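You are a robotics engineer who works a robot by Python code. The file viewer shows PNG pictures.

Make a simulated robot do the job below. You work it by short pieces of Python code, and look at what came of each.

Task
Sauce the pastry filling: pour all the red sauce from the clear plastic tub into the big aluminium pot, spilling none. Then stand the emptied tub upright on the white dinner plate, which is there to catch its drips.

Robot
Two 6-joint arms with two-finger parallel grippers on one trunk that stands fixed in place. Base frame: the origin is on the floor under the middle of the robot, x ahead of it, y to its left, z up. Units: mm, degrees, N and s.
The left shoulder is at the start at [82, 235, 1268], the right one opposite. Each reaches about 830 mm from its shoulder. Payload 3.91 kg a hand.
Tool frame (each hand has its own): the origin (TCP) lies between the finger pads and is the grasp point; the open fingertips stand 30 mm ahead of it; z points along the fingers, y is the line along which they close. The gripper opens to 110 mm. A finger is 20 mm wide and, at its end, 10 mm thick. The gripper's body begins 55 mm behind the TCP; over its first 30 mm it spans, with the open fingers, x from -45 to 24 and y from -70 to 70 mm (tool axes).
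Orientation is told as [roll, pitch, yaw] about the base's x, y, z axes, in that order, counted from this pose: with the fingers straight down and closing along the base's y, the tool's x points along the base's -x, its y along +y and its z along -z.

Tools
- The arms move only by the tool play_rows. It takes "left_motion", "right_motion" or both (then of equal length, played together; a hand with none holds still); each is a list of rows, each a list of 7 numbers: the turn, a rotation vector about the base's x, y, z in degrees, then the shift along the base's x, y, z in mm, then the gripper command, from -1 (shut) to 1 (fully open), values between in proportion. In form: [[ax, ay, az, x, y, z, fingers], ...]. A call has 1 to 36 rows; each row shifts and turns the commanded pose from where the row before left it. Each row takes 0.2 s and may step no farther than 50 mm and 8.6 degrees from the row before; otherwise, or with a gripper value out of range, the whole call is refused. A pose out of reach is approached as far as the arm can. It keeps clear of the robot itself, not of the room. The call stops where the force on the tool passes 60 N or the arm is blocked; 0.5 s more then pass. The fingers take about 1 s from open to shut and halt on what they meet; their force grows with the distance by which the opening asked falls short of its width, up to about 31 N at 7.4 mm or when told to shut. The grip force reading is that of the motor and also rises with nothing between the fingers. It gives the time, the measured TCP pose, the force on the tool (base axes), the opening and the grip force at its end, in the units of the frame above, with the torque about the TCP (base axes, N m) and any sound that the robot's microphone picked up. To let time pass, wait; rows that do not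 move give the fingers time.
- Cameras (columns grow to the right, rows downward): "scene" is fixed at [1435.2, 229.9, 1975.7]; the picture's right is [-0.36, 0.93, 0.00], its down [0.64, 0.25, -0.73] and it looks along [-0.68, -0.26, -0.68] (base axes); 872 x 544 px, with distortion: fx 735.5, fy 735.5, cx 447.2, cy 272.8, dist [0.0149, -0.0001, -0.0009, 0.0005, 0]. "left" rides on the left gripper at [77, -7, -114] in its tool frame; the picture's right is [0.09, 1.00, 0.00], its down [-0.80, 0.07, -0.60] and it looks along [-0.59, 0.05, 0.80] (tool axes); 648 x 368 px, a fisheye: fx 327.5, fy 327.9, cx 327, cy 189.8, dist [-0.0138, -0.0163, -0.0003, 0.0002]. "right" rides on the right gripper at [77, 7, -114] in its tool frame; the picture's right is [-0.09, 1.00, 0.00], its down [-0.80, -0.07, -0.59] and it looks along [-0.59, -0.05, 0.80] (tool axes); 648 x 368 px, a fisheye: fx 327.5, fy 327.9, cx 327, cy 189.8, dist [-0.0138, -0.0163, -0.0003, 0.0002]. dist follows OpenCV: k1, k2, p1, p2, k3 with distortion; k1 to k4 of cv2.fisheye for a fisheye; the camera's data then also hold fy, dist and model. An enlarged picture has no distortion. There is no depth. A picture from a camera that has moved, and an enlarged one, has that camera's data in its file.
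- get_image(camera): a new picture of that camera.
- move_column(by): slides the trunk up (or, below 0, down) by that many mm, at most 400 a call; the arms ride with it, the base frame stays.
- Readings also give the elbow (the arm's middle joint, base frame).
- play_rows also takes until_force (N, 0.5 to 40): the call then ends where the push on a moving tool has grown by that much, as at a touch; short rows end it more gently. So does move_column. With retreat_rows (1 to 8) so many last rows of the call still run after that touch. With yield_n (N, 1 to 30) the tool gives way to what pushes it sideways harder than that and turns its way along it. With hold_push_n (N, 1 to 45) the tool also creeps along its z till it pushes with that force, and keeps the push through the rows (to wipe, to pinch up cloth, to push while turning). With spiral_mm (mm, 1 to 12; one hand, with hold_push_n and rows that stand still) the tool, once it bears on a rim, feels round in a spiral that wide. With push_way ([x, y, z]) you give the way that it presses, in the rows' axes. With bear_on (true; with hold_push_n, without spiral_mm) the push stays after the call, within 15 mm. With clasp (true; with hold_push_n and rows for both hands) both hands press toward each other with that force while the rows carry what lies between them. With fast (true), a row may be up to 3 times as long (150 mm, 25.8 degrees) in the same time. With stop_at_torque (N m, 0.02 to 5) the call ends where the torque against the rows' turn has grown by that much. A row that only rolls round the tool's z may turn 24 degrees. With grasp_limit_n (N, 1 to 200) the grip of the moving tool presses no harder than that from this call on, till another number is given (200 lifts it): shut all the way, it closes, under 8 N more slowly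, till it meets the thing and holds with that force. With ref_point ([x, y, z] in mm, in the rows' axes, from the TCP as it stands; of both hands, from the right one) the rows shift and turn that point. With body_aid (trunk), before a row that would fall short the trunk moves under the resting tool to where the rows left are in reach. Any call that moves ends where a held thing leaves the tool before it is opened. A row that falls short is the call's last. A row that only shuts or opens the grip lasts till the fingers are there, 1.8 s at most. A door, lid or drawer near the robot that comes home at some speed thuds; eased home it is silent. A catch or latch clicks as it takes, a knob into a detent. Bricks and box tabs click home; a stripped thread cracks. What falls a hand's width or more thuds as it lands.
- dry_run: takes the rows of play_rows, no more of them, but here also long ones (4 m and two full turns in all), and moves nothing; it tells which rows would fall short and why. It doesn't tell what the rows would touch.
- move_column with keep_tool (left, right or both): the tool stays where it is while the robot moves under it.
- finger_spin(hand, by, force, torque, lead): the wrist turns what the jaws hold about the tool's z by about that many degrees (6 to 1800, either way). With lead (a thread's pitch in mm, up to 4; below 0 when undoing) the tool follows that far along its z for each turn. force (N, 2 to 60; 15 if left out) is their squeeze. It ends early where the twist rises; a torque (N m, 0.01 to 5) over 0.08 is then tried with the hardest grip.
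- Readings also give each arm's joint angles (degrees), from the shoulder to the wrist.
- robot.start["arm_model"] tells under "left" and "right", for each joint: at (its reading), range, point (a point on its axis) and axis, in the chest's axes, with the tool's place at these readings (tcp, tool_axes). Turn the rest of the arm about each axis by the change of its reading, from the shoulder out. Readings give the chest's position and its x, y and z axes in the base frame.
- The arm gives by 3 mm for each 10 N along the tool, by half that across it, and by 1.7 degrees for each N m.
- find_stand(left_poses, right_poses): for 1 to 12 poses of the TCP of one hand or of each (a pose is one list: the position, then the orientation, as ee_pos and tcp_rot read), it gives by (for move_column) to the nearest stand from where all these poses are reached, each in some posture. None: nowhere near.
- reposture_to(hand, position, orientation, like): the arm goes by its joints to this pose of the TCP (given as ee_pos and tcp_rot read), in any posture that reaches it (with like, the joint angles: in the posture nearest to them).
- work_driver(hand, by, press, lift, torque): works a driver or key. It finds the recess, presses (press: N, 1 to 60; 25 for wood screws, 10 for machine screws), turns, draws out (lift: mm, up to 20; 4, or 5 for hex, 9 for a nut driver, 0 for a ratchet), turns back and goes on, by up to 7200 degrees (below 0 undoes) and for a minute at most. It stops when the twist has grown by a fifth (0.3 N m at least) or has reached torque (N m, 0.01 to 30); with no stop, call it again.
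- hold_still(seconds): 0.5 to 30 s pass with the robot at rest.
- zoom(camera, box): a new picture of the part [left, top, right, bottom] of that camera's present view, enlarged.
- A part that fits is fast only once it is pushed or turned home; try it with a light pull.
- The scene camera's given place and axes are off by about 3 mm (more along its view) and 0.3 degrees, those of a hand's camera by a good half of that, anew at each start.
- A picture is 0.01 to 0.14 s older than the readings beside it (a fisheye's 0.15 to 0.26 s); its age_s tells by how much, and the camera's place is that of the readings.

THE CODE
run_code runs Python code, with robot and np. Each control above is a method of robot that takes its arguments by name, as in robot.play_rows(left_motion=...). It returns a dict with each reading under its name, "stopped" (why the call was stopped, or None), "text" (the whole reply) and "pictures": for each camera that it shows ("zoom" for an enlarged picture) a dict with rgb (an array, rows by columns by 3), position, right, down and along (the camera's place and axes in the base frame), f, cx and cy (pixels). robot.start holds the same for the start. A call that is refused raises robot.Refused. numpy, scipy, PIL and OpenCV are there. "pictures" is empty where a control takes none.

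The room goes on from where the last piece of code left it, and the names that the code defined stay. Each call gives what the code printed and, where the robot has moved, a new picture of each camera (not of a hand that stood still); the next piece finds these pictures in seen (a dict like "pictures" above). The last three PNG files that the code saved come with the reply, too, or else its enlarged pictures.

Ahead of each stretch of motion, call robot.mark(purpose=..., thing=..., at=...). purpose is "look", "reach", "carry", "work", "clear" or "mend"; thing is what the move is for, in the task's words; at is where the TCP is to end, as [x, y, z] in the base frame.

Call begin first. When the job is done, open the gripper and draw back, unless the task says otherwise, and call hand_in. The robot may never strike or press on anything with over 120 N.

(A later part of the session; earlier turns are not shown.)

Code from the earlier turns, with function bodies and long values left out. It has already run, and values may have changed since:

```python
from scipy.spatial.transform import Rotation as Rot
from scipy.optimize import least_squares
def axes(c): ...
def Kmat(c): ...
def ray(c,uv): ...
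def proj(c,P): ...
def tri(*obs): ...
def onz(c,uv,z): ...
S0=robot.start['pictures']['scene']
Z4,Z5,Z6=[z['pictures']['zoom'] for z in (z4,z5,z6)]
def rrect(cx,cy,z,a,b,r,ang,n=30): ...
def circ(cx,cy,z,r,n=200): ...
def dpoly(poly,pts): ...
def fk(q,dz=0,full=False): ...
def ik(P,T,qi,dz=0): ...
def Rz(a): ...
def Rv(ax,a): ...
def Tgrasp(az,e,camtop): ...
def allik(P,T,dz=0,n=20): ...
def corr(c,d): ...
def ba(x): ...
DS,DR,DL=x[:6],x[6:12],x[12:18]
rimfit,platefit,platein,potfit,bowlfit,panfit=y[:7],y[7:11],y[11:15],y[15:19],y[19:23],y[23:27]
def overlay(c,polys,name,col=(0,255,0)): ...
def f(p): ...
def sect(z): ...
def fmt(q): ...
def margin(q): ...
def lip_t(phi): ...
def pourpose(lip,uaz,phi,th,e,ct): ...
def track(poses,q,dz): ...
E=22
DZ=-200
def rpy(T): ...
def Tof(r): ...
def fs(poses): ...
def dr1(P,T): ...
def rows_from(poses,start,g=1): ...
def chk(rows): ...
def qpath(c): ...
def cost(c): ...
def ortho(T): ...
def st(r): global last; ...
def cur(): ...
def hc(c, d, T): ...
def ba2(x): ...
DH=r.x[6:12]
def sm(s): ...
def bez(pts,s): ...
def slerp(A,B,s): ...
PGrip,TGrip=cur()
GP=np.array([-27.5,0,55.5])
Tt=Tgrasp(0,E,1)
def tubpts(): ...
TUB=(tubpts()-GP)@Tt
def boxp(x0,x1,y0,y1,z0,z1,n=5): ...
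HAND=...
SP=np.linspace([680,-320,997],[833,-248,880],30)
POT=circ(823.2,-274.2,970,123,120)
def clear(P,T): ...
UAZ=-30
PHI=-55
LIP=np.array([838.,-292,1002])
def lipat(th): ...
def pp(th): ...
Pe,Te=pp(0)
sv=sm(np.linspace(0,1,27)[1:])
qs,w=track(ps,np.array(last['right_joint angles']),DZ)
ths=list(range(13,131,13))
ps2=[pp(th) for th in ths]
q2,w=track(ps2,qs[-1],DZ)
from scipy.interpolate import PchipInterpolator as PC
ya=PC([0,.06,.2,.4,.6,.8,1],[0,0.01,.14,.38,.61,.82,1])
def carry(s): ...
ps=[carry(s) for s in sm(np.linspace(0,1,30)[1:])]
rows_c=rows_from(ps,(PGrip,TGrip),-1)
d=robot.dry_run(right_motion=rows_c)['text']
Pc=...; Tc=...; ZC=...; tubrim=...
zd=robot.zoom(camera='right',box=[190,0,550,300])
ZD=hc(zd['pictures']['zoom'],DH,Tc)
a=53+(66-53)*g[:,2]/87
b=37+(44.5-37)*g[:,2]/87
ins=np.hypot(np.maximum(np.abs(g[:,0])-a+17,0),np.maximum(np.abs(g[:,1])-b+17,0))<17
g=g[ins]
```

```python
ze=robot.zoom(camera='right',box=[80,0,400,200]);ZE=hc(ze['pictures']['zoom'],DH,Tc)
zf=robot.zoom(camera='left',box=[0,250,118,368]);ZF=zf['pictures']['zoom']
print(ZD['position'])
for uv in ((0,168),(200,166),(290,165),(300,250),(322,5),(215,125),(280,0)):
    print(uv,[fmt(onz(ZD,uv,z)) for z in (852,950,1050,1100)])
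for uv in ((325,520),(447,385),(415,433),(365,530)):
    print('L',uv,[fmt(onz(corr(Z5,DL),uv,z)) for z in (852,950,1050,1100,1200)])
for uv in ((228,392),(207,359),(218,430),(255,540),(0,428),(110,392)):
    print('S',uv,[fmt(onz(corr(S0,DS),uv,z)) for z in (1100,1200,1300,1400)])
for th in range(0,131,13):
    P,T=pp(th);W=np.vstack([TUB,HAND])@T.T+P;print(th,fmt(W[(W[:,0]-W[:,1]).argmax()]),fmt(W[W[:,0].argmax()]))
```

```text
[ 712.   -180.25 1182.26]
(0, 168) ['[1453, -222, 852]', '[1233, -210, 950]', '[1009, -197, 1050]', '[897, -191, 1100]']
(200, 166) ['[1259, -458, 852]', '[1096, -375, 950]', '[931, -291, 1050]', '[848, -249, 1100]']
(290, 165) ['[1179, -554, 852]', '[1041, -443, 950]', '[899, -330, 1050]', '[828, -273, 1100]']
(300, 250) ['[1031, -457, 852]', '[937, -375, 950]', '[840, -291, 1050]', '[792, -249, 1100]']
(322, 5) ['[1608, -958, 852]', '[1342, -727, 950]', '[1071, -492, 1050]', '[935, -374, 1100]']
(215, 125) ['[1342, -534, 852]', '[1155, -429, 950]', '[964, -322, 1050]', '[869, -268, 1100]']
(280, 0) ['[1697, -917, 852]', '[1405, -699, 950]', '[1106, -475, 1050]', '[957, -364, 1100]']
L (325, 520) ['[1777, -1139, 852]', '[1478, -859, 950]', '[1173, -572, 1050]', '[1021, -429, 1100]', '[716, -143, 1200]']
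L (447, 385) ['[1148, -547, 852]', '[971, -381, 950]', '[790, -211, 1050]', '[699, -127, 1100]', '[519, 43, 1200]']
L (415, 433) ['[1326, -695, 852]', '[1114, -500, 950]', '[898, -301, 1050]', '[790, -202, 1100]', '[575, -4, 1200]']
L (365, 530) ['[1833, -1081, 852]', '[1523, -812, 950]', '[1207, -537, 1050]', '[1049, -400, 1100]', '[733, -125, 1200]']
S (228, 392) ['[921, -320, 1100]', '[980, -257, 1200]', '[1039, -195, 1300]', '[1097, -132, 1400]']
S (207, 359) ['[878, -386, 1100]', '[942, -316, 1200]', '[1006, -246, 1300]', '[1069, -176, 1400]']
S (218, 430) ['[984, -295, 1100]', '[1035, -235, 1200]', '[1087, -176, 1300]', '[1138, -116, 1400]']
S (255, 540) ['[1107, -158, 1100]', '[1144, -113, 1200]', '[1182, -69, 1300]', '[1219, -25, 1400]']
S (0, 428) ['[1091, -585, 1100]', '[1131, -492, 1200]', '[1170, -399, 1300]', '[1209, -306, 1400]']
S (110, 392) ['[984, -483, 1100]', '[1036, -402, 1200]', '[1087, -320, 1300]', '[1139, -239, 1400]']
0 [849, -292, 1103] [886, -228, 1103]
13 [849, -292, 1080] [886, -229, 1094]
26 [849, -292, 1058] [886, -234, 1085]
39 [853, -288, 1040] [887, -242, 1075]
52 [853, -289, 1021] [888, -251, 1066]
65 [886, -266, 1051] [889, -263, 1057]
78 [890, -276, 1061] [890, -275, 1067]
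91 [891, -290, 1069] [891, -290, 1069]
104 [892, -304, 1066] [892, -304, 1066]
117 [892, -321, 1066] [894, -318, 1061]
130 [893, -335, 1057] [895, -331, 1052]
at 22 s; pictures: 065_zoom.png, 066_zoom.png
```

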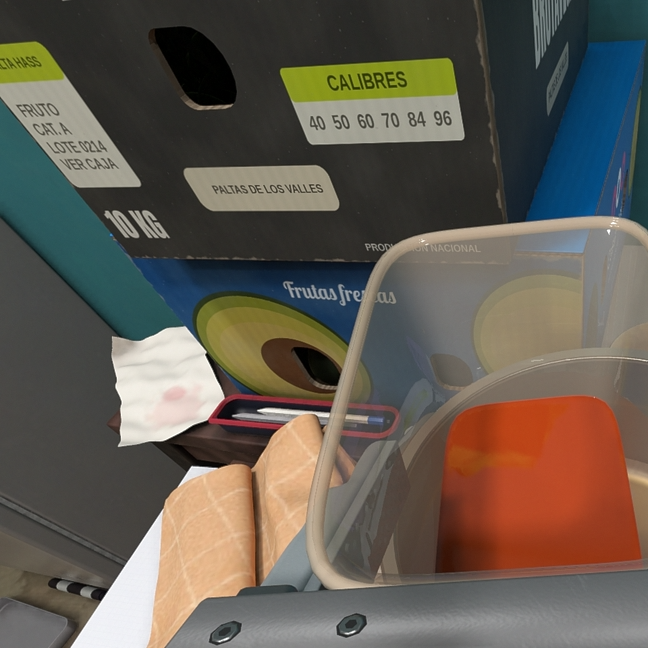

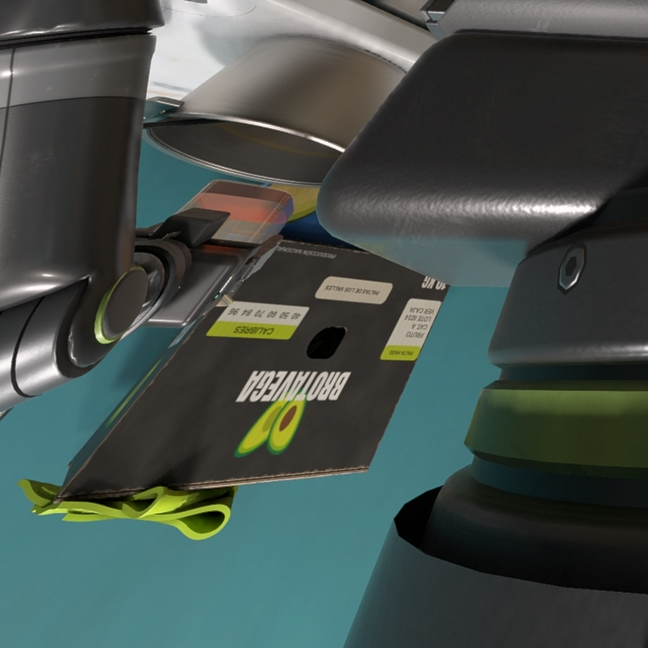

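```python
for a,b in (((280,68),(294,339)),((452,58),(205,334)),((141,186),(409,299)),((510,262),(281,238)),((260,188),(353,291))):
    P,e_=tri((ZE,a),(ZF,b));print(fmt(P),e_,round(P[0]-P[1]))
print('cloth',tri((corr(S0,DS),(207,359)),(ZF,(33,511))),tri((corr(S0,DS),(228,392)),(ZF,(62,519))))
print('top corner',tri((corr(S0,DS),(218,430)),(ZF,(130,496))))
```

```text
[1055, -236, 1119] [2.8, 2.8] 1291
[982, -300, 1120] [1.5, 1.5] 1282
[1121, -139, 1073] [2.1, 2.1] 1260
[987, -313, 1022] [8.7, 8.7] 1300
[1063, -200, 1071] [1.5, 1.5] 1263
cloth (array([ 955.29, -301.09, 1229.98]), [6.1, 6.1]) (array([ 972.32, -265.27, 1223.74]), [23.7, 23.7])
top corner (array([1021.62, -251.4 , 1216.12]), [26.4, 26.4])
at 22 s; pictures: none, as the robot has not moved
```

```python
GP=np.array([-27.0,0,54.0]);LIP=np.array([836.,-291,1000])
steps=[3,6,8,8,8,7,5,3]+[1.6]*10+[1.8]*6+[2.2,2.6,3,3.5,4,4.5,5,5,5,4.5,3.5,2.4]
ths=np.cumsum(steps);print(len(ths),ths)
ps=[pp(th) for th in ths]
rows=rows_from(ps,cur(),-1);print(chk(rows),np.min([clear(*p) for p in ps],axis=0))
d=robot.dry_run(right_motion=rows)['text'];print(d)
if d.startswith('every row'):
    robot.mark(purpose='work',thing='pour the red sauce from the clear plastic tub into the big aluminium pot',at=[float(v) for v in ps[-1][0]])
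    st(robot.play_rows(right_motion=rows));TH=ths[-1]
    print(ps[-1][0],rpy(ps[-1][1]))
    zc=robot.zoom(camera='scene',box=[200,290,440,500])
    zd=robot.zoom(camera='right',box=[170,0,490,250])
```

```text
36 [  3.    9.   17.   25.   33.   40.   45.   48.   49.6  51.2  52.8  54.4
  56.   57.6  59.2  60.8  62.4  64.   65.8  67.6  69.4  71.2  73.   74.8
  77.   79.6  82.6  86.1  90.1  94.6  99.6 104.6 109.6 114.1 117.6 120. ]
(36, np.float64(8.0), np.float64(7.9)) [33 69 58 48]
every row is in reach
{'stopped': None, 'time': 29.6, 'right_ee_pos': [789.9, -309.7, 1090.6], 'right_tcp_rot': [-69.0, -40.5, 118.9], 'right_wrist_force': [0.1, -0.4, -0.1], 'right_wrist_torque': [-0.04, 0.03, -0.01], 'right_gripper_width': 87.2, 'right_grip_force': 16.7, 'right_joint angles': [66.4, 37.2, 0.0, 51.7, 79.7, -68.0, -92.2], 'right_elbow': [400.4, -390.9, 1006.3], "right joints allow a turn about the tool's z of": [260.0, -80.0], 'chest position': [4.1, -1.4, 1067.7]}
[ 791.2  -308.51 1089.44] [-68.93 -40.52 118.81]
at 31 s; pictures: scene, right, 069_zoom.png, 070_zoom.png
```

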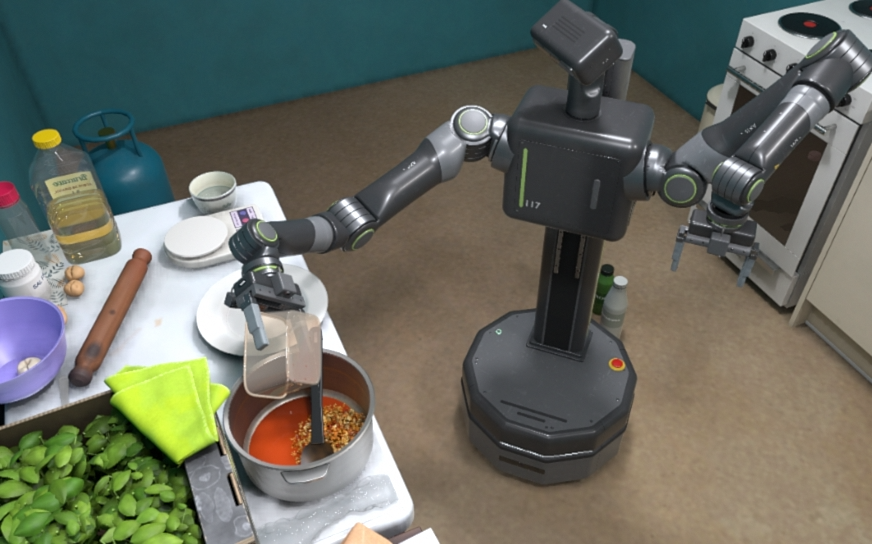

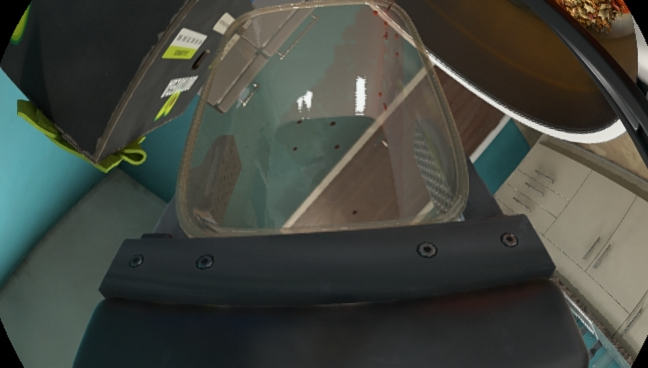

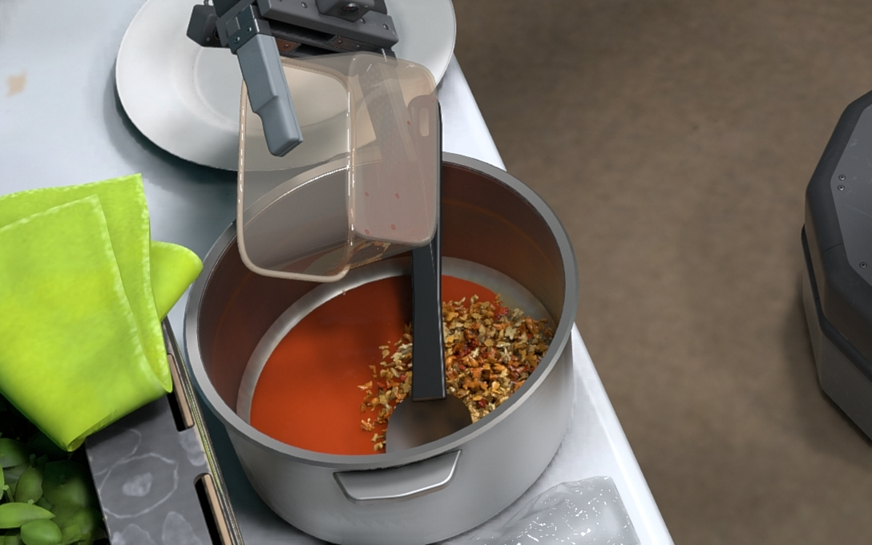

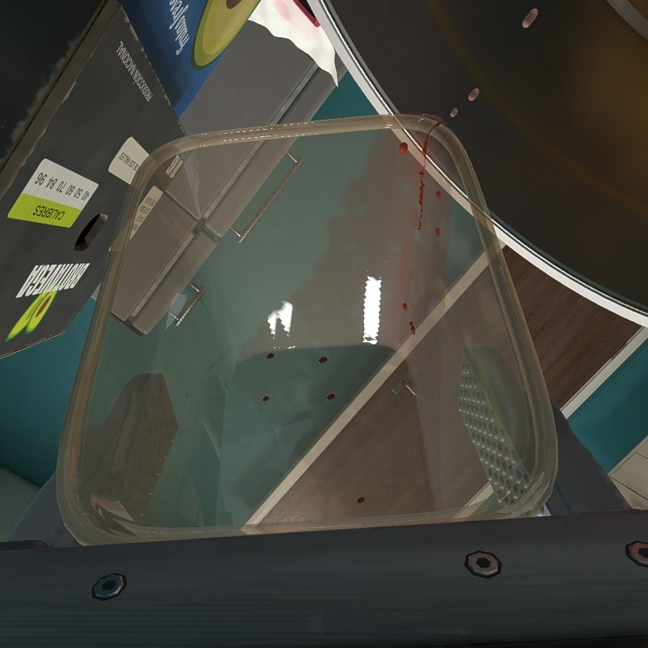

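```python
st(robot.hold_still(seconds=4))
zd=robot.zoom(camera='right',box=[170,0,490,250])
```

```text
{'stopped': None, 'time': 38.0, 'right_ee_pos': [790.2, -309.4, 1090.5], 'right_tcp_rot': [-69.0, -40.4, 118.9], 'right_wrist_force': [-0.5, -0.2, 0.2], 'right_mean force': [0.01, -0.08, -0.36], 'right_wrist_torque': [-0.01, 0.02, 0.03], 'right_gripper_width': 87.2, 'right_grip_force': 16.6, 'right_joint angles': [66.5, 37.1, 0.0, 51.6, 79.6, -68.0, -92.3], 'right_elbow': [400.4, -390.9, 1006.3], 'chest position': [4.1, -1.3, 1067.7]}
at 38 s; pictures: scene, 073_zoom.png
```

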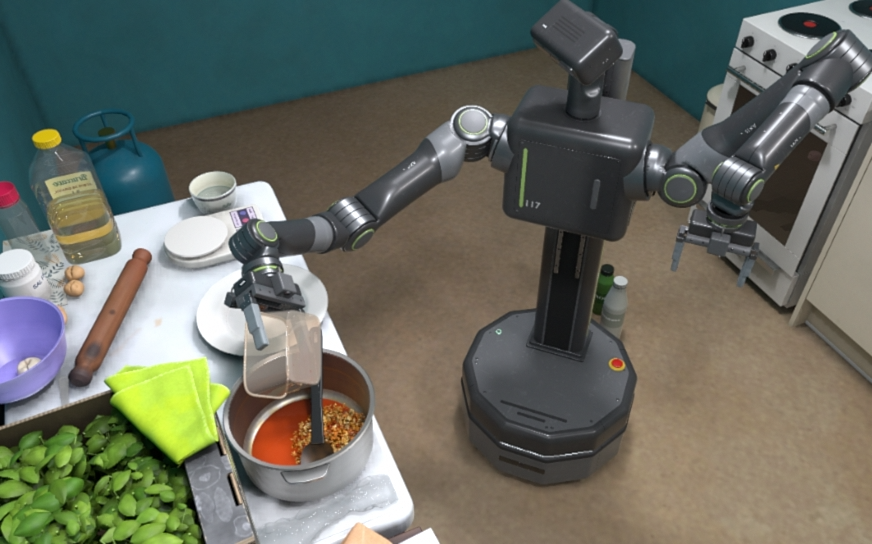

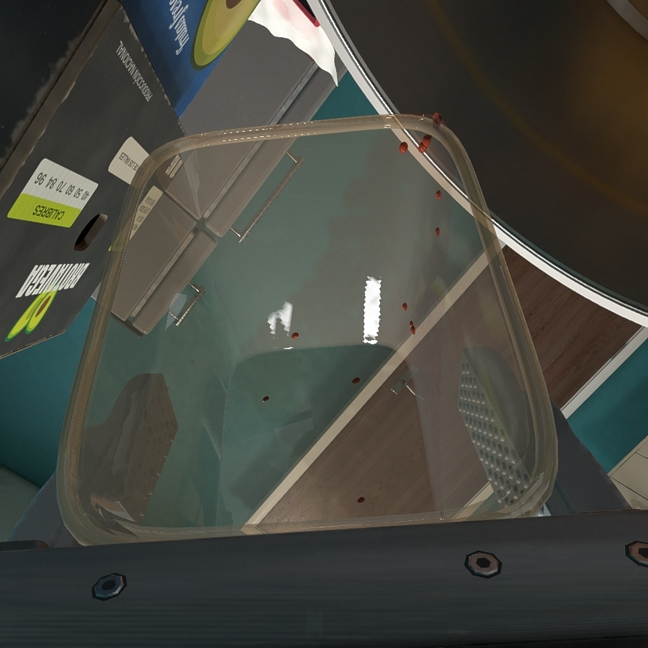

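```python
Pk,Tk=np.array([783.7,-211.6,1069.6]),Tof([-0.2,68.2,149.4])
rimD=[(80,165),(110,147),(200,137),(290,128),(325,135),(343,160),(370,240),(395,320),(414,395),(405,440),(370,462),(70,475),(25,458),(15,420),(35,330),(58,235)]
rimC=[(316,180),(328,162),(400,121),(470,84),(492,79),(512,88),(540,117),(562,143),(560,165),(540,180),(470,218),(405,252),(380,254),(358,240),(335,210)]
def f(x):
    W=((rrect(0,0,87,67.3,45.7,20,0)-GP)@Rot.from_rotvec(np.radians(x[:3])).as_matrix().T+x[3:])@Tt@Tk.T+Pk
    return np.r_[dpoly(proj(ZD,W),rimD)/3,dpoly(proj(ZC,W),rimC)/2]
r=least_squares(f,np.zeros(6));print(r.x,np.sqrt((r.fun**2).mean()))
PAZ=-35;PL=np.array([572.6,-518.4,857.]);PPL=PL+Rz(PAZ)@GP;TPL=Tgrasp(PAZ,E,1)
Pa,Ta=cur()
ps=[];n=36
for i in range(1,n+1):
    s=min(1,i/20);th=120*(1-(0.45*s+0.55*sm(s)))
    k=1-th/120
    lip=LIP+np.array([0,-35*k**2,122*k**1.9])
    P,T=pourpose(lip,UAZ,PHI,th,E,1)[:2]
    P1=pourpose(LIP+[0,-35,122],UAZ,PHI,0,E,1)[0]
    c=sm(np.clip((i-16)/(n-16),0,1))
    B=bez([P1,[690,-370,1110],PPL+[0,0,230],PPL+[0,0,14]],c)
    ps.append((P+B-P1,Rz((PAZ-UAZ)*c)@T))
qs,w=track(ps,np.array(last['right_joint angles']),DZ)
for (P,T),q in zip(ps,qs): print(fmt(P),fmt(q),clear(P,T),'lip',fmt(P+T@(Tt.T@(lip_t(PHI)-GP))))
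rows_b=rows_from(ps,(Pa,Ta),-1);print(chk(rows_b),w,robot.dry_run(right_motion=rows_b)['text'],fk(qs[-1],DZ,True)[2][[3,5]])
```

```text
[ 0.26 -0.07 -0.33 -1.8  -1.56 -1.57] 0.6974721035868957
[791, -304, 1090] [67, 36, 0, 51, 77, -69, -94] [83, 74, 65, 49] lip [836, -291, 1000]
[790, -297, 1091] [68, 36, 0, 52, 73, -70, -94] [85, 75, 68, 50] lip [836, -291, 1001]
[790, -290, 1092] [69, 35, 0, 54, 68, -72, -94] [88, 77, 71, 52] lip [836, -291, 1002]
[789, -282, 1093] [69, 33, 0, 56, 63, -74, -95] [83, 79, 76, 55] lip [836, -292, 1003]
[788, -273, 1093] [70, 32, 0, 58, 57, -76, -96] [76, 82, 80, 58] lip [836, -292, 1006]
[787, -264, 1093] [71, 30, 0, 60, 50, -79, -97] [71, 85, 83, 62] lip [836, -293, 1009]
[786, -255, 1093] [71, 28, 0, 62, 44, -82, -99] [66, 89, 81, 67] lip [836, -294, 1013]
[785, -247, 1092] [72, 26, 0, 63, 37, -84, -102] [64, 92, 80, 73] lip [836, -296, 1019]
[785, -239, 1091] [72, 24, 0, 65, 30, -86, -106] [64, 93, 79, 78] lip [836, -298, 1025]
[784, -233, 1089] [73, 21, 0, 66, 23, -88, -110] [64, 92, 80, 79] lip [836, -300, 1033]
[783, -229, 1088] [73, 19, 0, 67, 15, -89, -114] [62, 88, 82, 78] lip [836, -302, 1041]
[783, -226, 1086] [73, 16, 0, 68, 8, -90, -119] [60, 83, 84, 78] lip [836, -305, 1050]
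[782, -225, 1085] [72, 14, 0, 69, 2, -90, -124] [59, 80, 85, 78] lip [836, -308, 1060]
[782, -226, 1084] [72, 13, 0, 69, -4, -90, -128] [59, 79, 84, 79] lip [836, -310, 1070]
[782, -227, 1084] [71, 11, 0, 70, -10, -89, -133] [60, 77, 85, 82] lip [836, -313, 1080]
[782, -231, 1084] [71, 10, 0, 70, -15, -88, -137] [62, 76, 86, 83] lip [836, -316, 1090]
[780, -237, 1086] [70, 9, 0, 71, -19, -86, -141] [65, 71, 88, 78] lip [834, -322, 1100]
[774, -249, 1088] [68, 10, 0, 74, -22, -86, -145] [67, 64, 93, 72] lip [828, -332, 1110]
[765, -265, 1092] [66, 11, 0, 77, -23, -86, -149] [68, 56, 98, 68] lip [818, -347, 1120]
[752, -285, 1096] [64, 12, 0, 81, -23, -87, -152] [67, 48, 100, 70] lip [805, -365, 1129]
[737, -304, 1099] [63, 15, 0, 86, -21, -90, -153] [69, 40, 104, 74] lip [789, -385, 1132]
[718, -326, 1101] [61, 18, 0, 91, -18, -92, -154] [72, 39, 107, 79] lip [770, -407, 1134]
[697, -350, 1103] [59, 23, 0, 95, -14, -95, -154] [74, 40, 111, 84] lip [749, -431, 1136]
[676, -374, 1104] [56, 27, 0, 100, -9, -98, -154] [74, 42, 109, 86] lip [726, -456, 1137]
[653, -398, 1101] [53, 33, 0, 104, -4, -100, -152] [80, 54, 109, 86] lip [704, -480, 1134]
[632, -421, 1096] [50, 38, 0, 108, 1, -101, -149] [93, 74, 114, 90] lip [682, -503, 1129]
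[612, -442, 1086] [46, 44, 0, 112, 6, -100, -145] [109, 96, 122, 99] lip [661, -524, 1119]
[594, -460, 1072] [41, 50, 0, 114, 10, -98, -141] [126, 117, 131, 110] lip [643, -542, 1105]
[580, -474, 1054] [35, 54, 0, 116, 13, -95, -136] [141, 135, 139, 121] lip [628, -558, 1087]
[568, -486, 1033] [30, 57, 0, 118, 14, -92, -132] [155, 148, 146, 131] lip [616, -569, 1066]
[560, -494, 1009] [25, 58, 0, 119, 14, -89, -129] [163, 157, 153, 140] lip [607, -577, 1042]
[555, -499, 985] [20, 58, 0, 119, 12, -85, -127] [167, 161, 158, 146] lip [602, -583, 1018]
[552, -501, 962] [17, 57, 0, 119, 9, -83, -127] [169, 164, 161, 147] lip [599, -585, 995]
[551, -503, 943] [15, 55, 0, 118, 7, -81, -126] [169, 167, 165, 149] lip [597, -587, 976]
[551, -503, 930] [14, 53, 0, 118, 5, -79, -127] [170, 169, 168, 150] lip [597, -587, 963]
[550, -503, 925] [13, 53, 0, 118, 4, -79, -127] [170, 170, 170, 151] lip [597, -587, 958]
(36, np.float64(7.6), np.float64(32.8)) 8.400238444468503e-08 every row is in reach [[ 168.1  -508.86  868.22]
 [ 406.18 -401.87  996.19]]
at 38 s; pictures: scene
```

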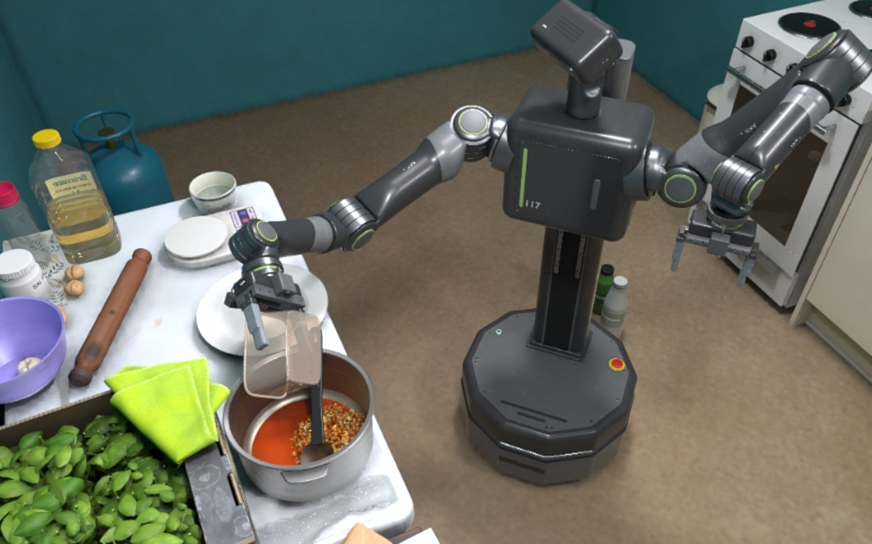

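```python
robot.mark(purpose='carry',thing='emptied tub onto the white dinner plate',at=[float(v) for v in PPL])
st(robot.play_rows(right_motion=rows_b))
Pc,Tc=cur();print(PPL,rpy(TPL))
zc=robot.zoom(camera='scene',box=[180,230,350,370]);Zp=corr(zc['pictures']['zoom'],DS)
overlay(Zp,[tubrim(Pc,Tc),tubrim(Pc,Tc,2,54,38),circ(*platein)],'o1.png')
```

```text
{'stopped': None, 'time': 45.7, 'right_ee_pos': [549.0, -503.6, 923.6], 'right_tcp_rot': [-0.6, 68.0, 145.0], 'right_wrist_force': [-0.1, 0.1, -0.6], 'right_wrist_torque': [0.0, -0.01, 0.02], 'right_gripper_width': 87.2, 'right_grip_force': 15.9, 'right_joint angles': [12.8, 53.3, 0.0, 118.2, 4.9, -78.4, -125.9], 'right_elbow': [165.6, -511.0, 872.1], "right joints allow a turn about the tool's z of": [290.0, -40.0], 'chest position': [3.2, 0.4, 1066.3]}
[ 550.48 -502.91  911.  ] [  0.  68. 145.]
at 46 s; pictures: scene, right, o1.png
```

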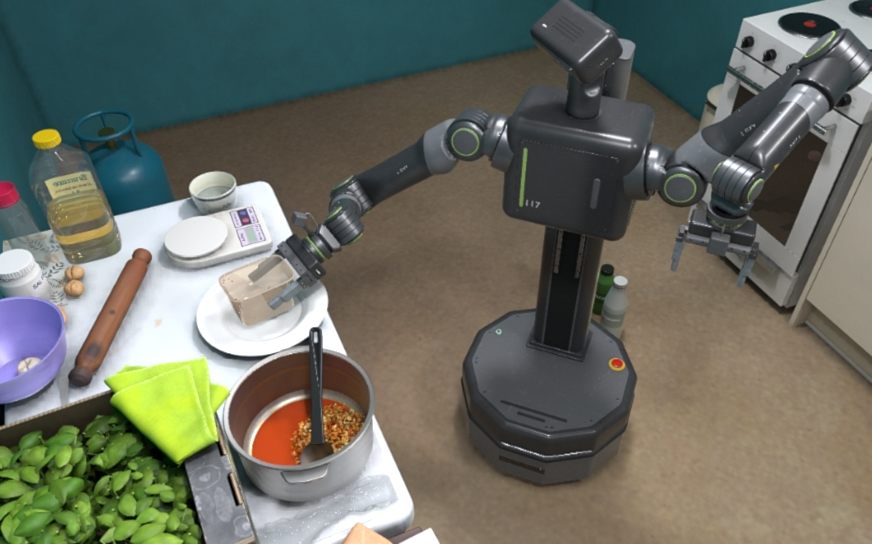

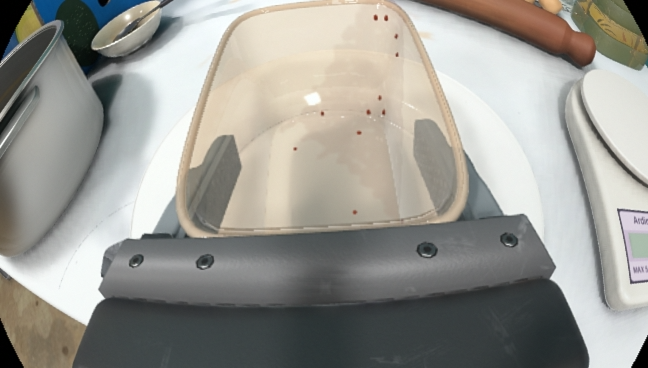

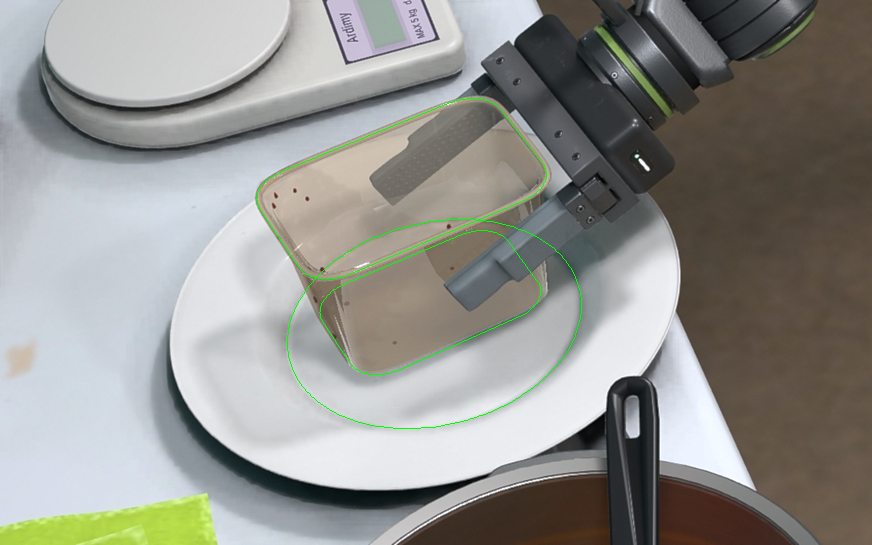

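```python
rv=np.degrees(Rot.from_matrix(TPL@Tc.T).as_rotvec())
rows=[[*map(float,rv/2),0.9,0.4,-3.5,-1]]*2+[[0,0,0,0,0,-2,-1]]+[[0,0,0,0,0,-1.2,-1]]*10
robot.mark(purpose='carry',thing='emptied tub onto the white dinner plate',at=[float(v) for v in PPL])
st(robot.play_rows(right_motion=rows,until_force=2.5))
```

```text
{'stopped': "stopped in row 12 (right hand): the force on the tool changed by as much as was asked; the commanded pose now lies on the row's line, as far along as the tool got", 'time': 48.6, 'right_ee_pos': [551.8, -501.8, 907.8], 'right_tcp_rot': [0.5, 68.1, 145.0], 'right_wrist_force': [0.9, 0.2, -0.1], 'right_wrist_torque': [-0.03, 0.03, -0.02], 'right_gripper_width': 87.2, 'right_grip_force': 16.5, 'right_joint angles': [12.3, 50.0, 0.0, 117.0, 1.5, -77.8, -127.1], 'right_elbow': [167.5, -497.9, 852.9], "right joints allow a turn about the tool's z of": [300.0, -40.0], 'chest position': [3.2, 0.5, 1066.3]}
at 49 s; pictures: scene, right
```

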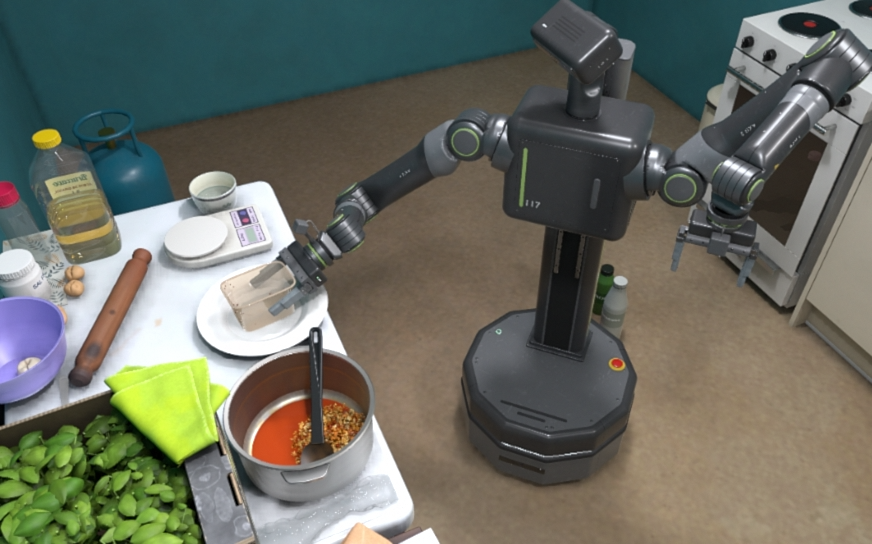

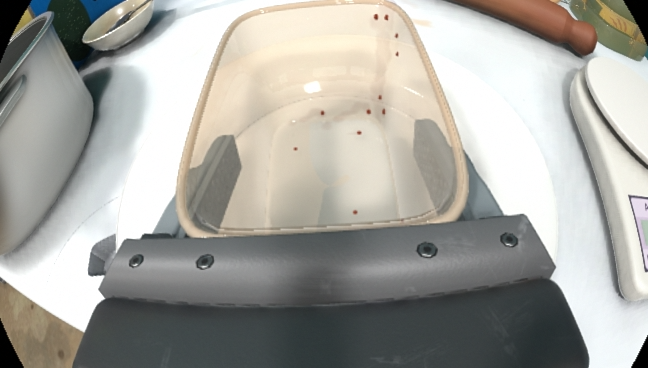

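```python
Pc,Tc=cur();Up=Rz(PAZ)@[1,0,0]
Pend=Pc-115*Up+[0,0,140]
ps=[(bez([Pc,Pc-85*Up+[0,0,40],Pend],sm(s)),Tc) for s in np.linspace(0,1,11)[1:]]
rows=[[0,0,0,0,0,0,1]]*2+rows_from(ps,(Pc,Tc),1);print(chk(rows))
qs,w=track(ps,np.array(last['right_joint angles']),DZ);print(fmt(qs[-1]),w,[fmt(fk(q,DZ,True)[2][3]) for q in qs[::3]])
d=robot.dry_run(right_motion=rows)['text'];print(d)
if d.startswith('every row'):
    robot.mark(purpose='clear',thing='emptied tub',at=[float(v) for v in Pend])
    st(robot.play_rows(right_motion=rows))
    zc=robot.zoom(camera='scene',box=[180,230,350,370])
    zc=robot.zoom(camera='scene',box=[180,250,420,520])
    zc=robot.zoom(camera='scene',box=[140,160,290,280])
```

```text
(12, np.float64(0.0), np.float64(27.1))
[25, 69, 0, 142, 24, -110, -115] 2.9649845509724612e-06 ['[164, -499, 854]', '[157, -515, 873]', '[177, -543, 930]', '[193, -554, 972]']
every row is in reach
{'stopped': None, 'time': 51.9, 'right_ee_pos': [457.9, -436.7, 1048.3], 'right_tcp_rot': [0.5, 68.0, 145.1], 'right_wrist_force': [0.0, 1.0, -0.4], 'right_wrist_torque': [0.0, -0.05, -0.03], 'right_gripper_width': 109.9, 'right_grip_force': 0.0, 'right_joint angles': [25.7, 69.8, 0.0, 142.6, 24.8, -110.3, -114.3], 'right_elbow': [192.7, -555.0, 977.6], "right joints allow a turn about the tool's z of": [280.0, -50.0], 'chest position': [3.1, 0.5, 1066.3]}
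at 52 s; pictures: scene, right, 084_zoom.png, 085_zoom.png, 086_zoom.png
```

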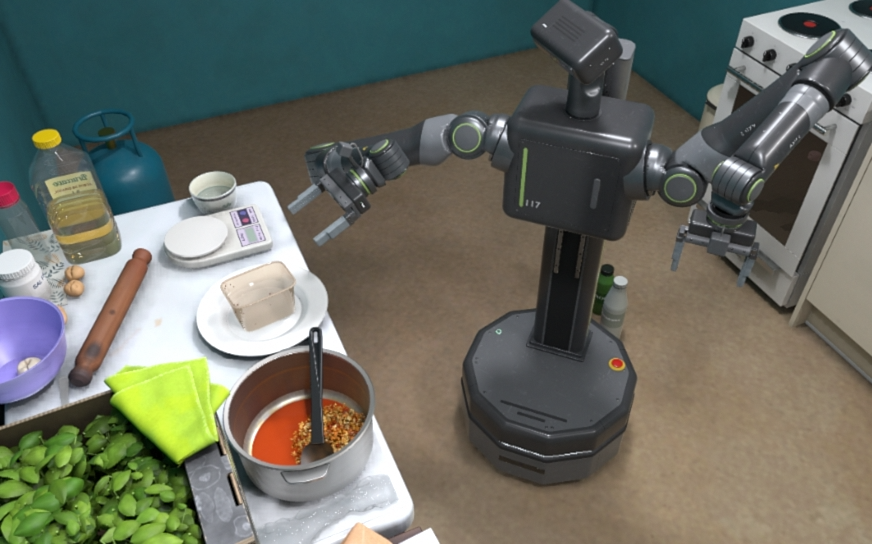

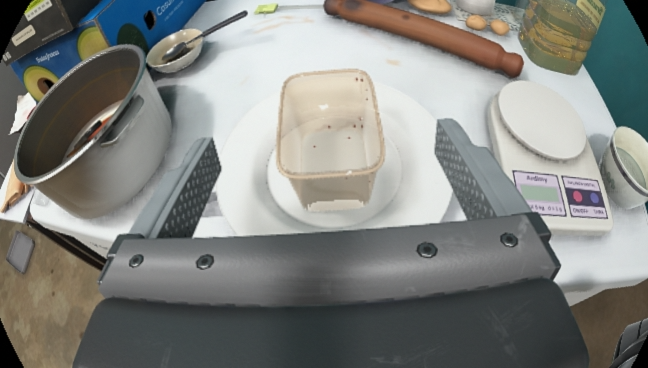

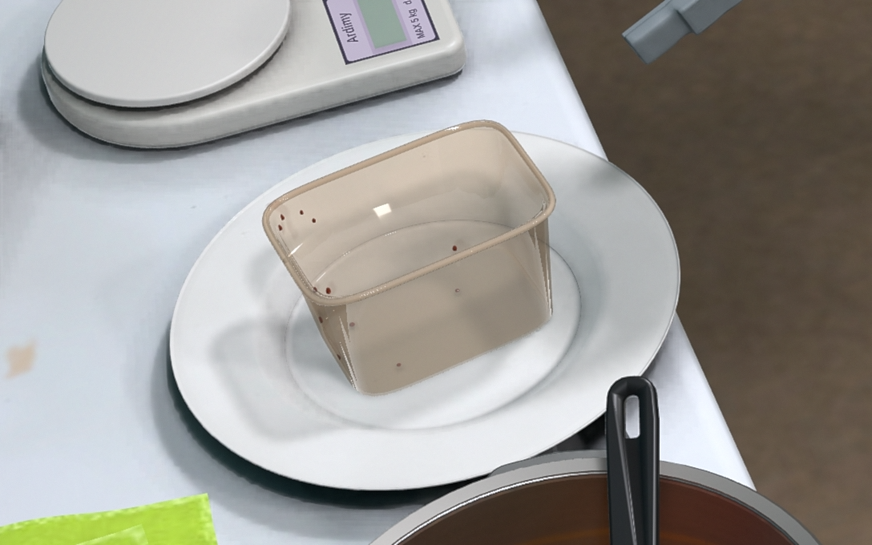

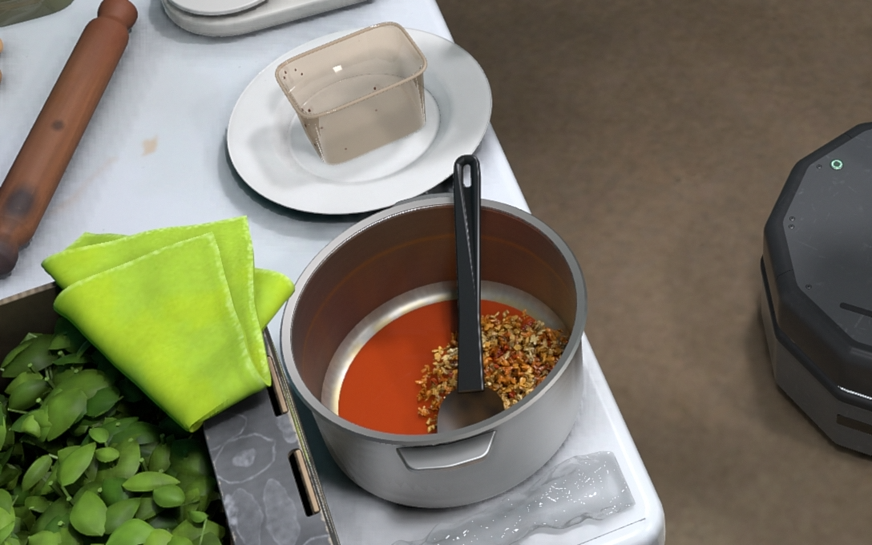

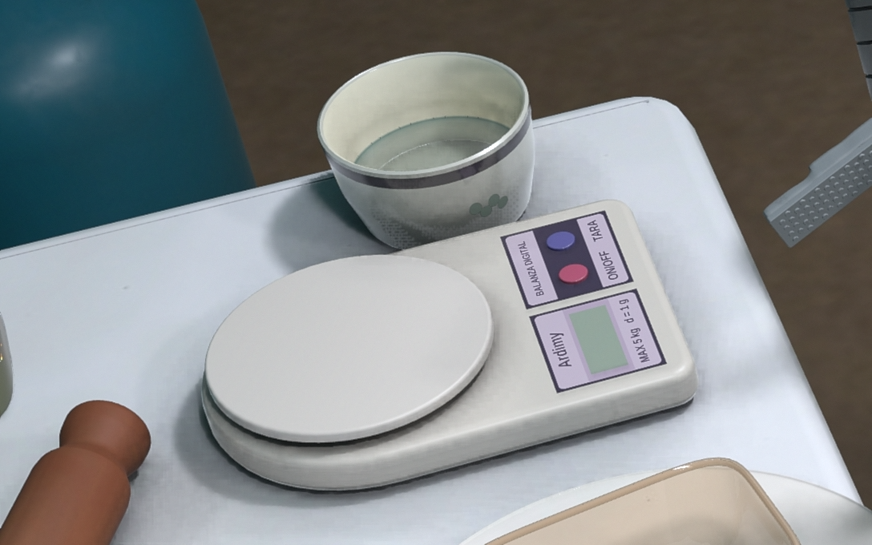

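Request:
hand_in()

```text
Handed in.
```

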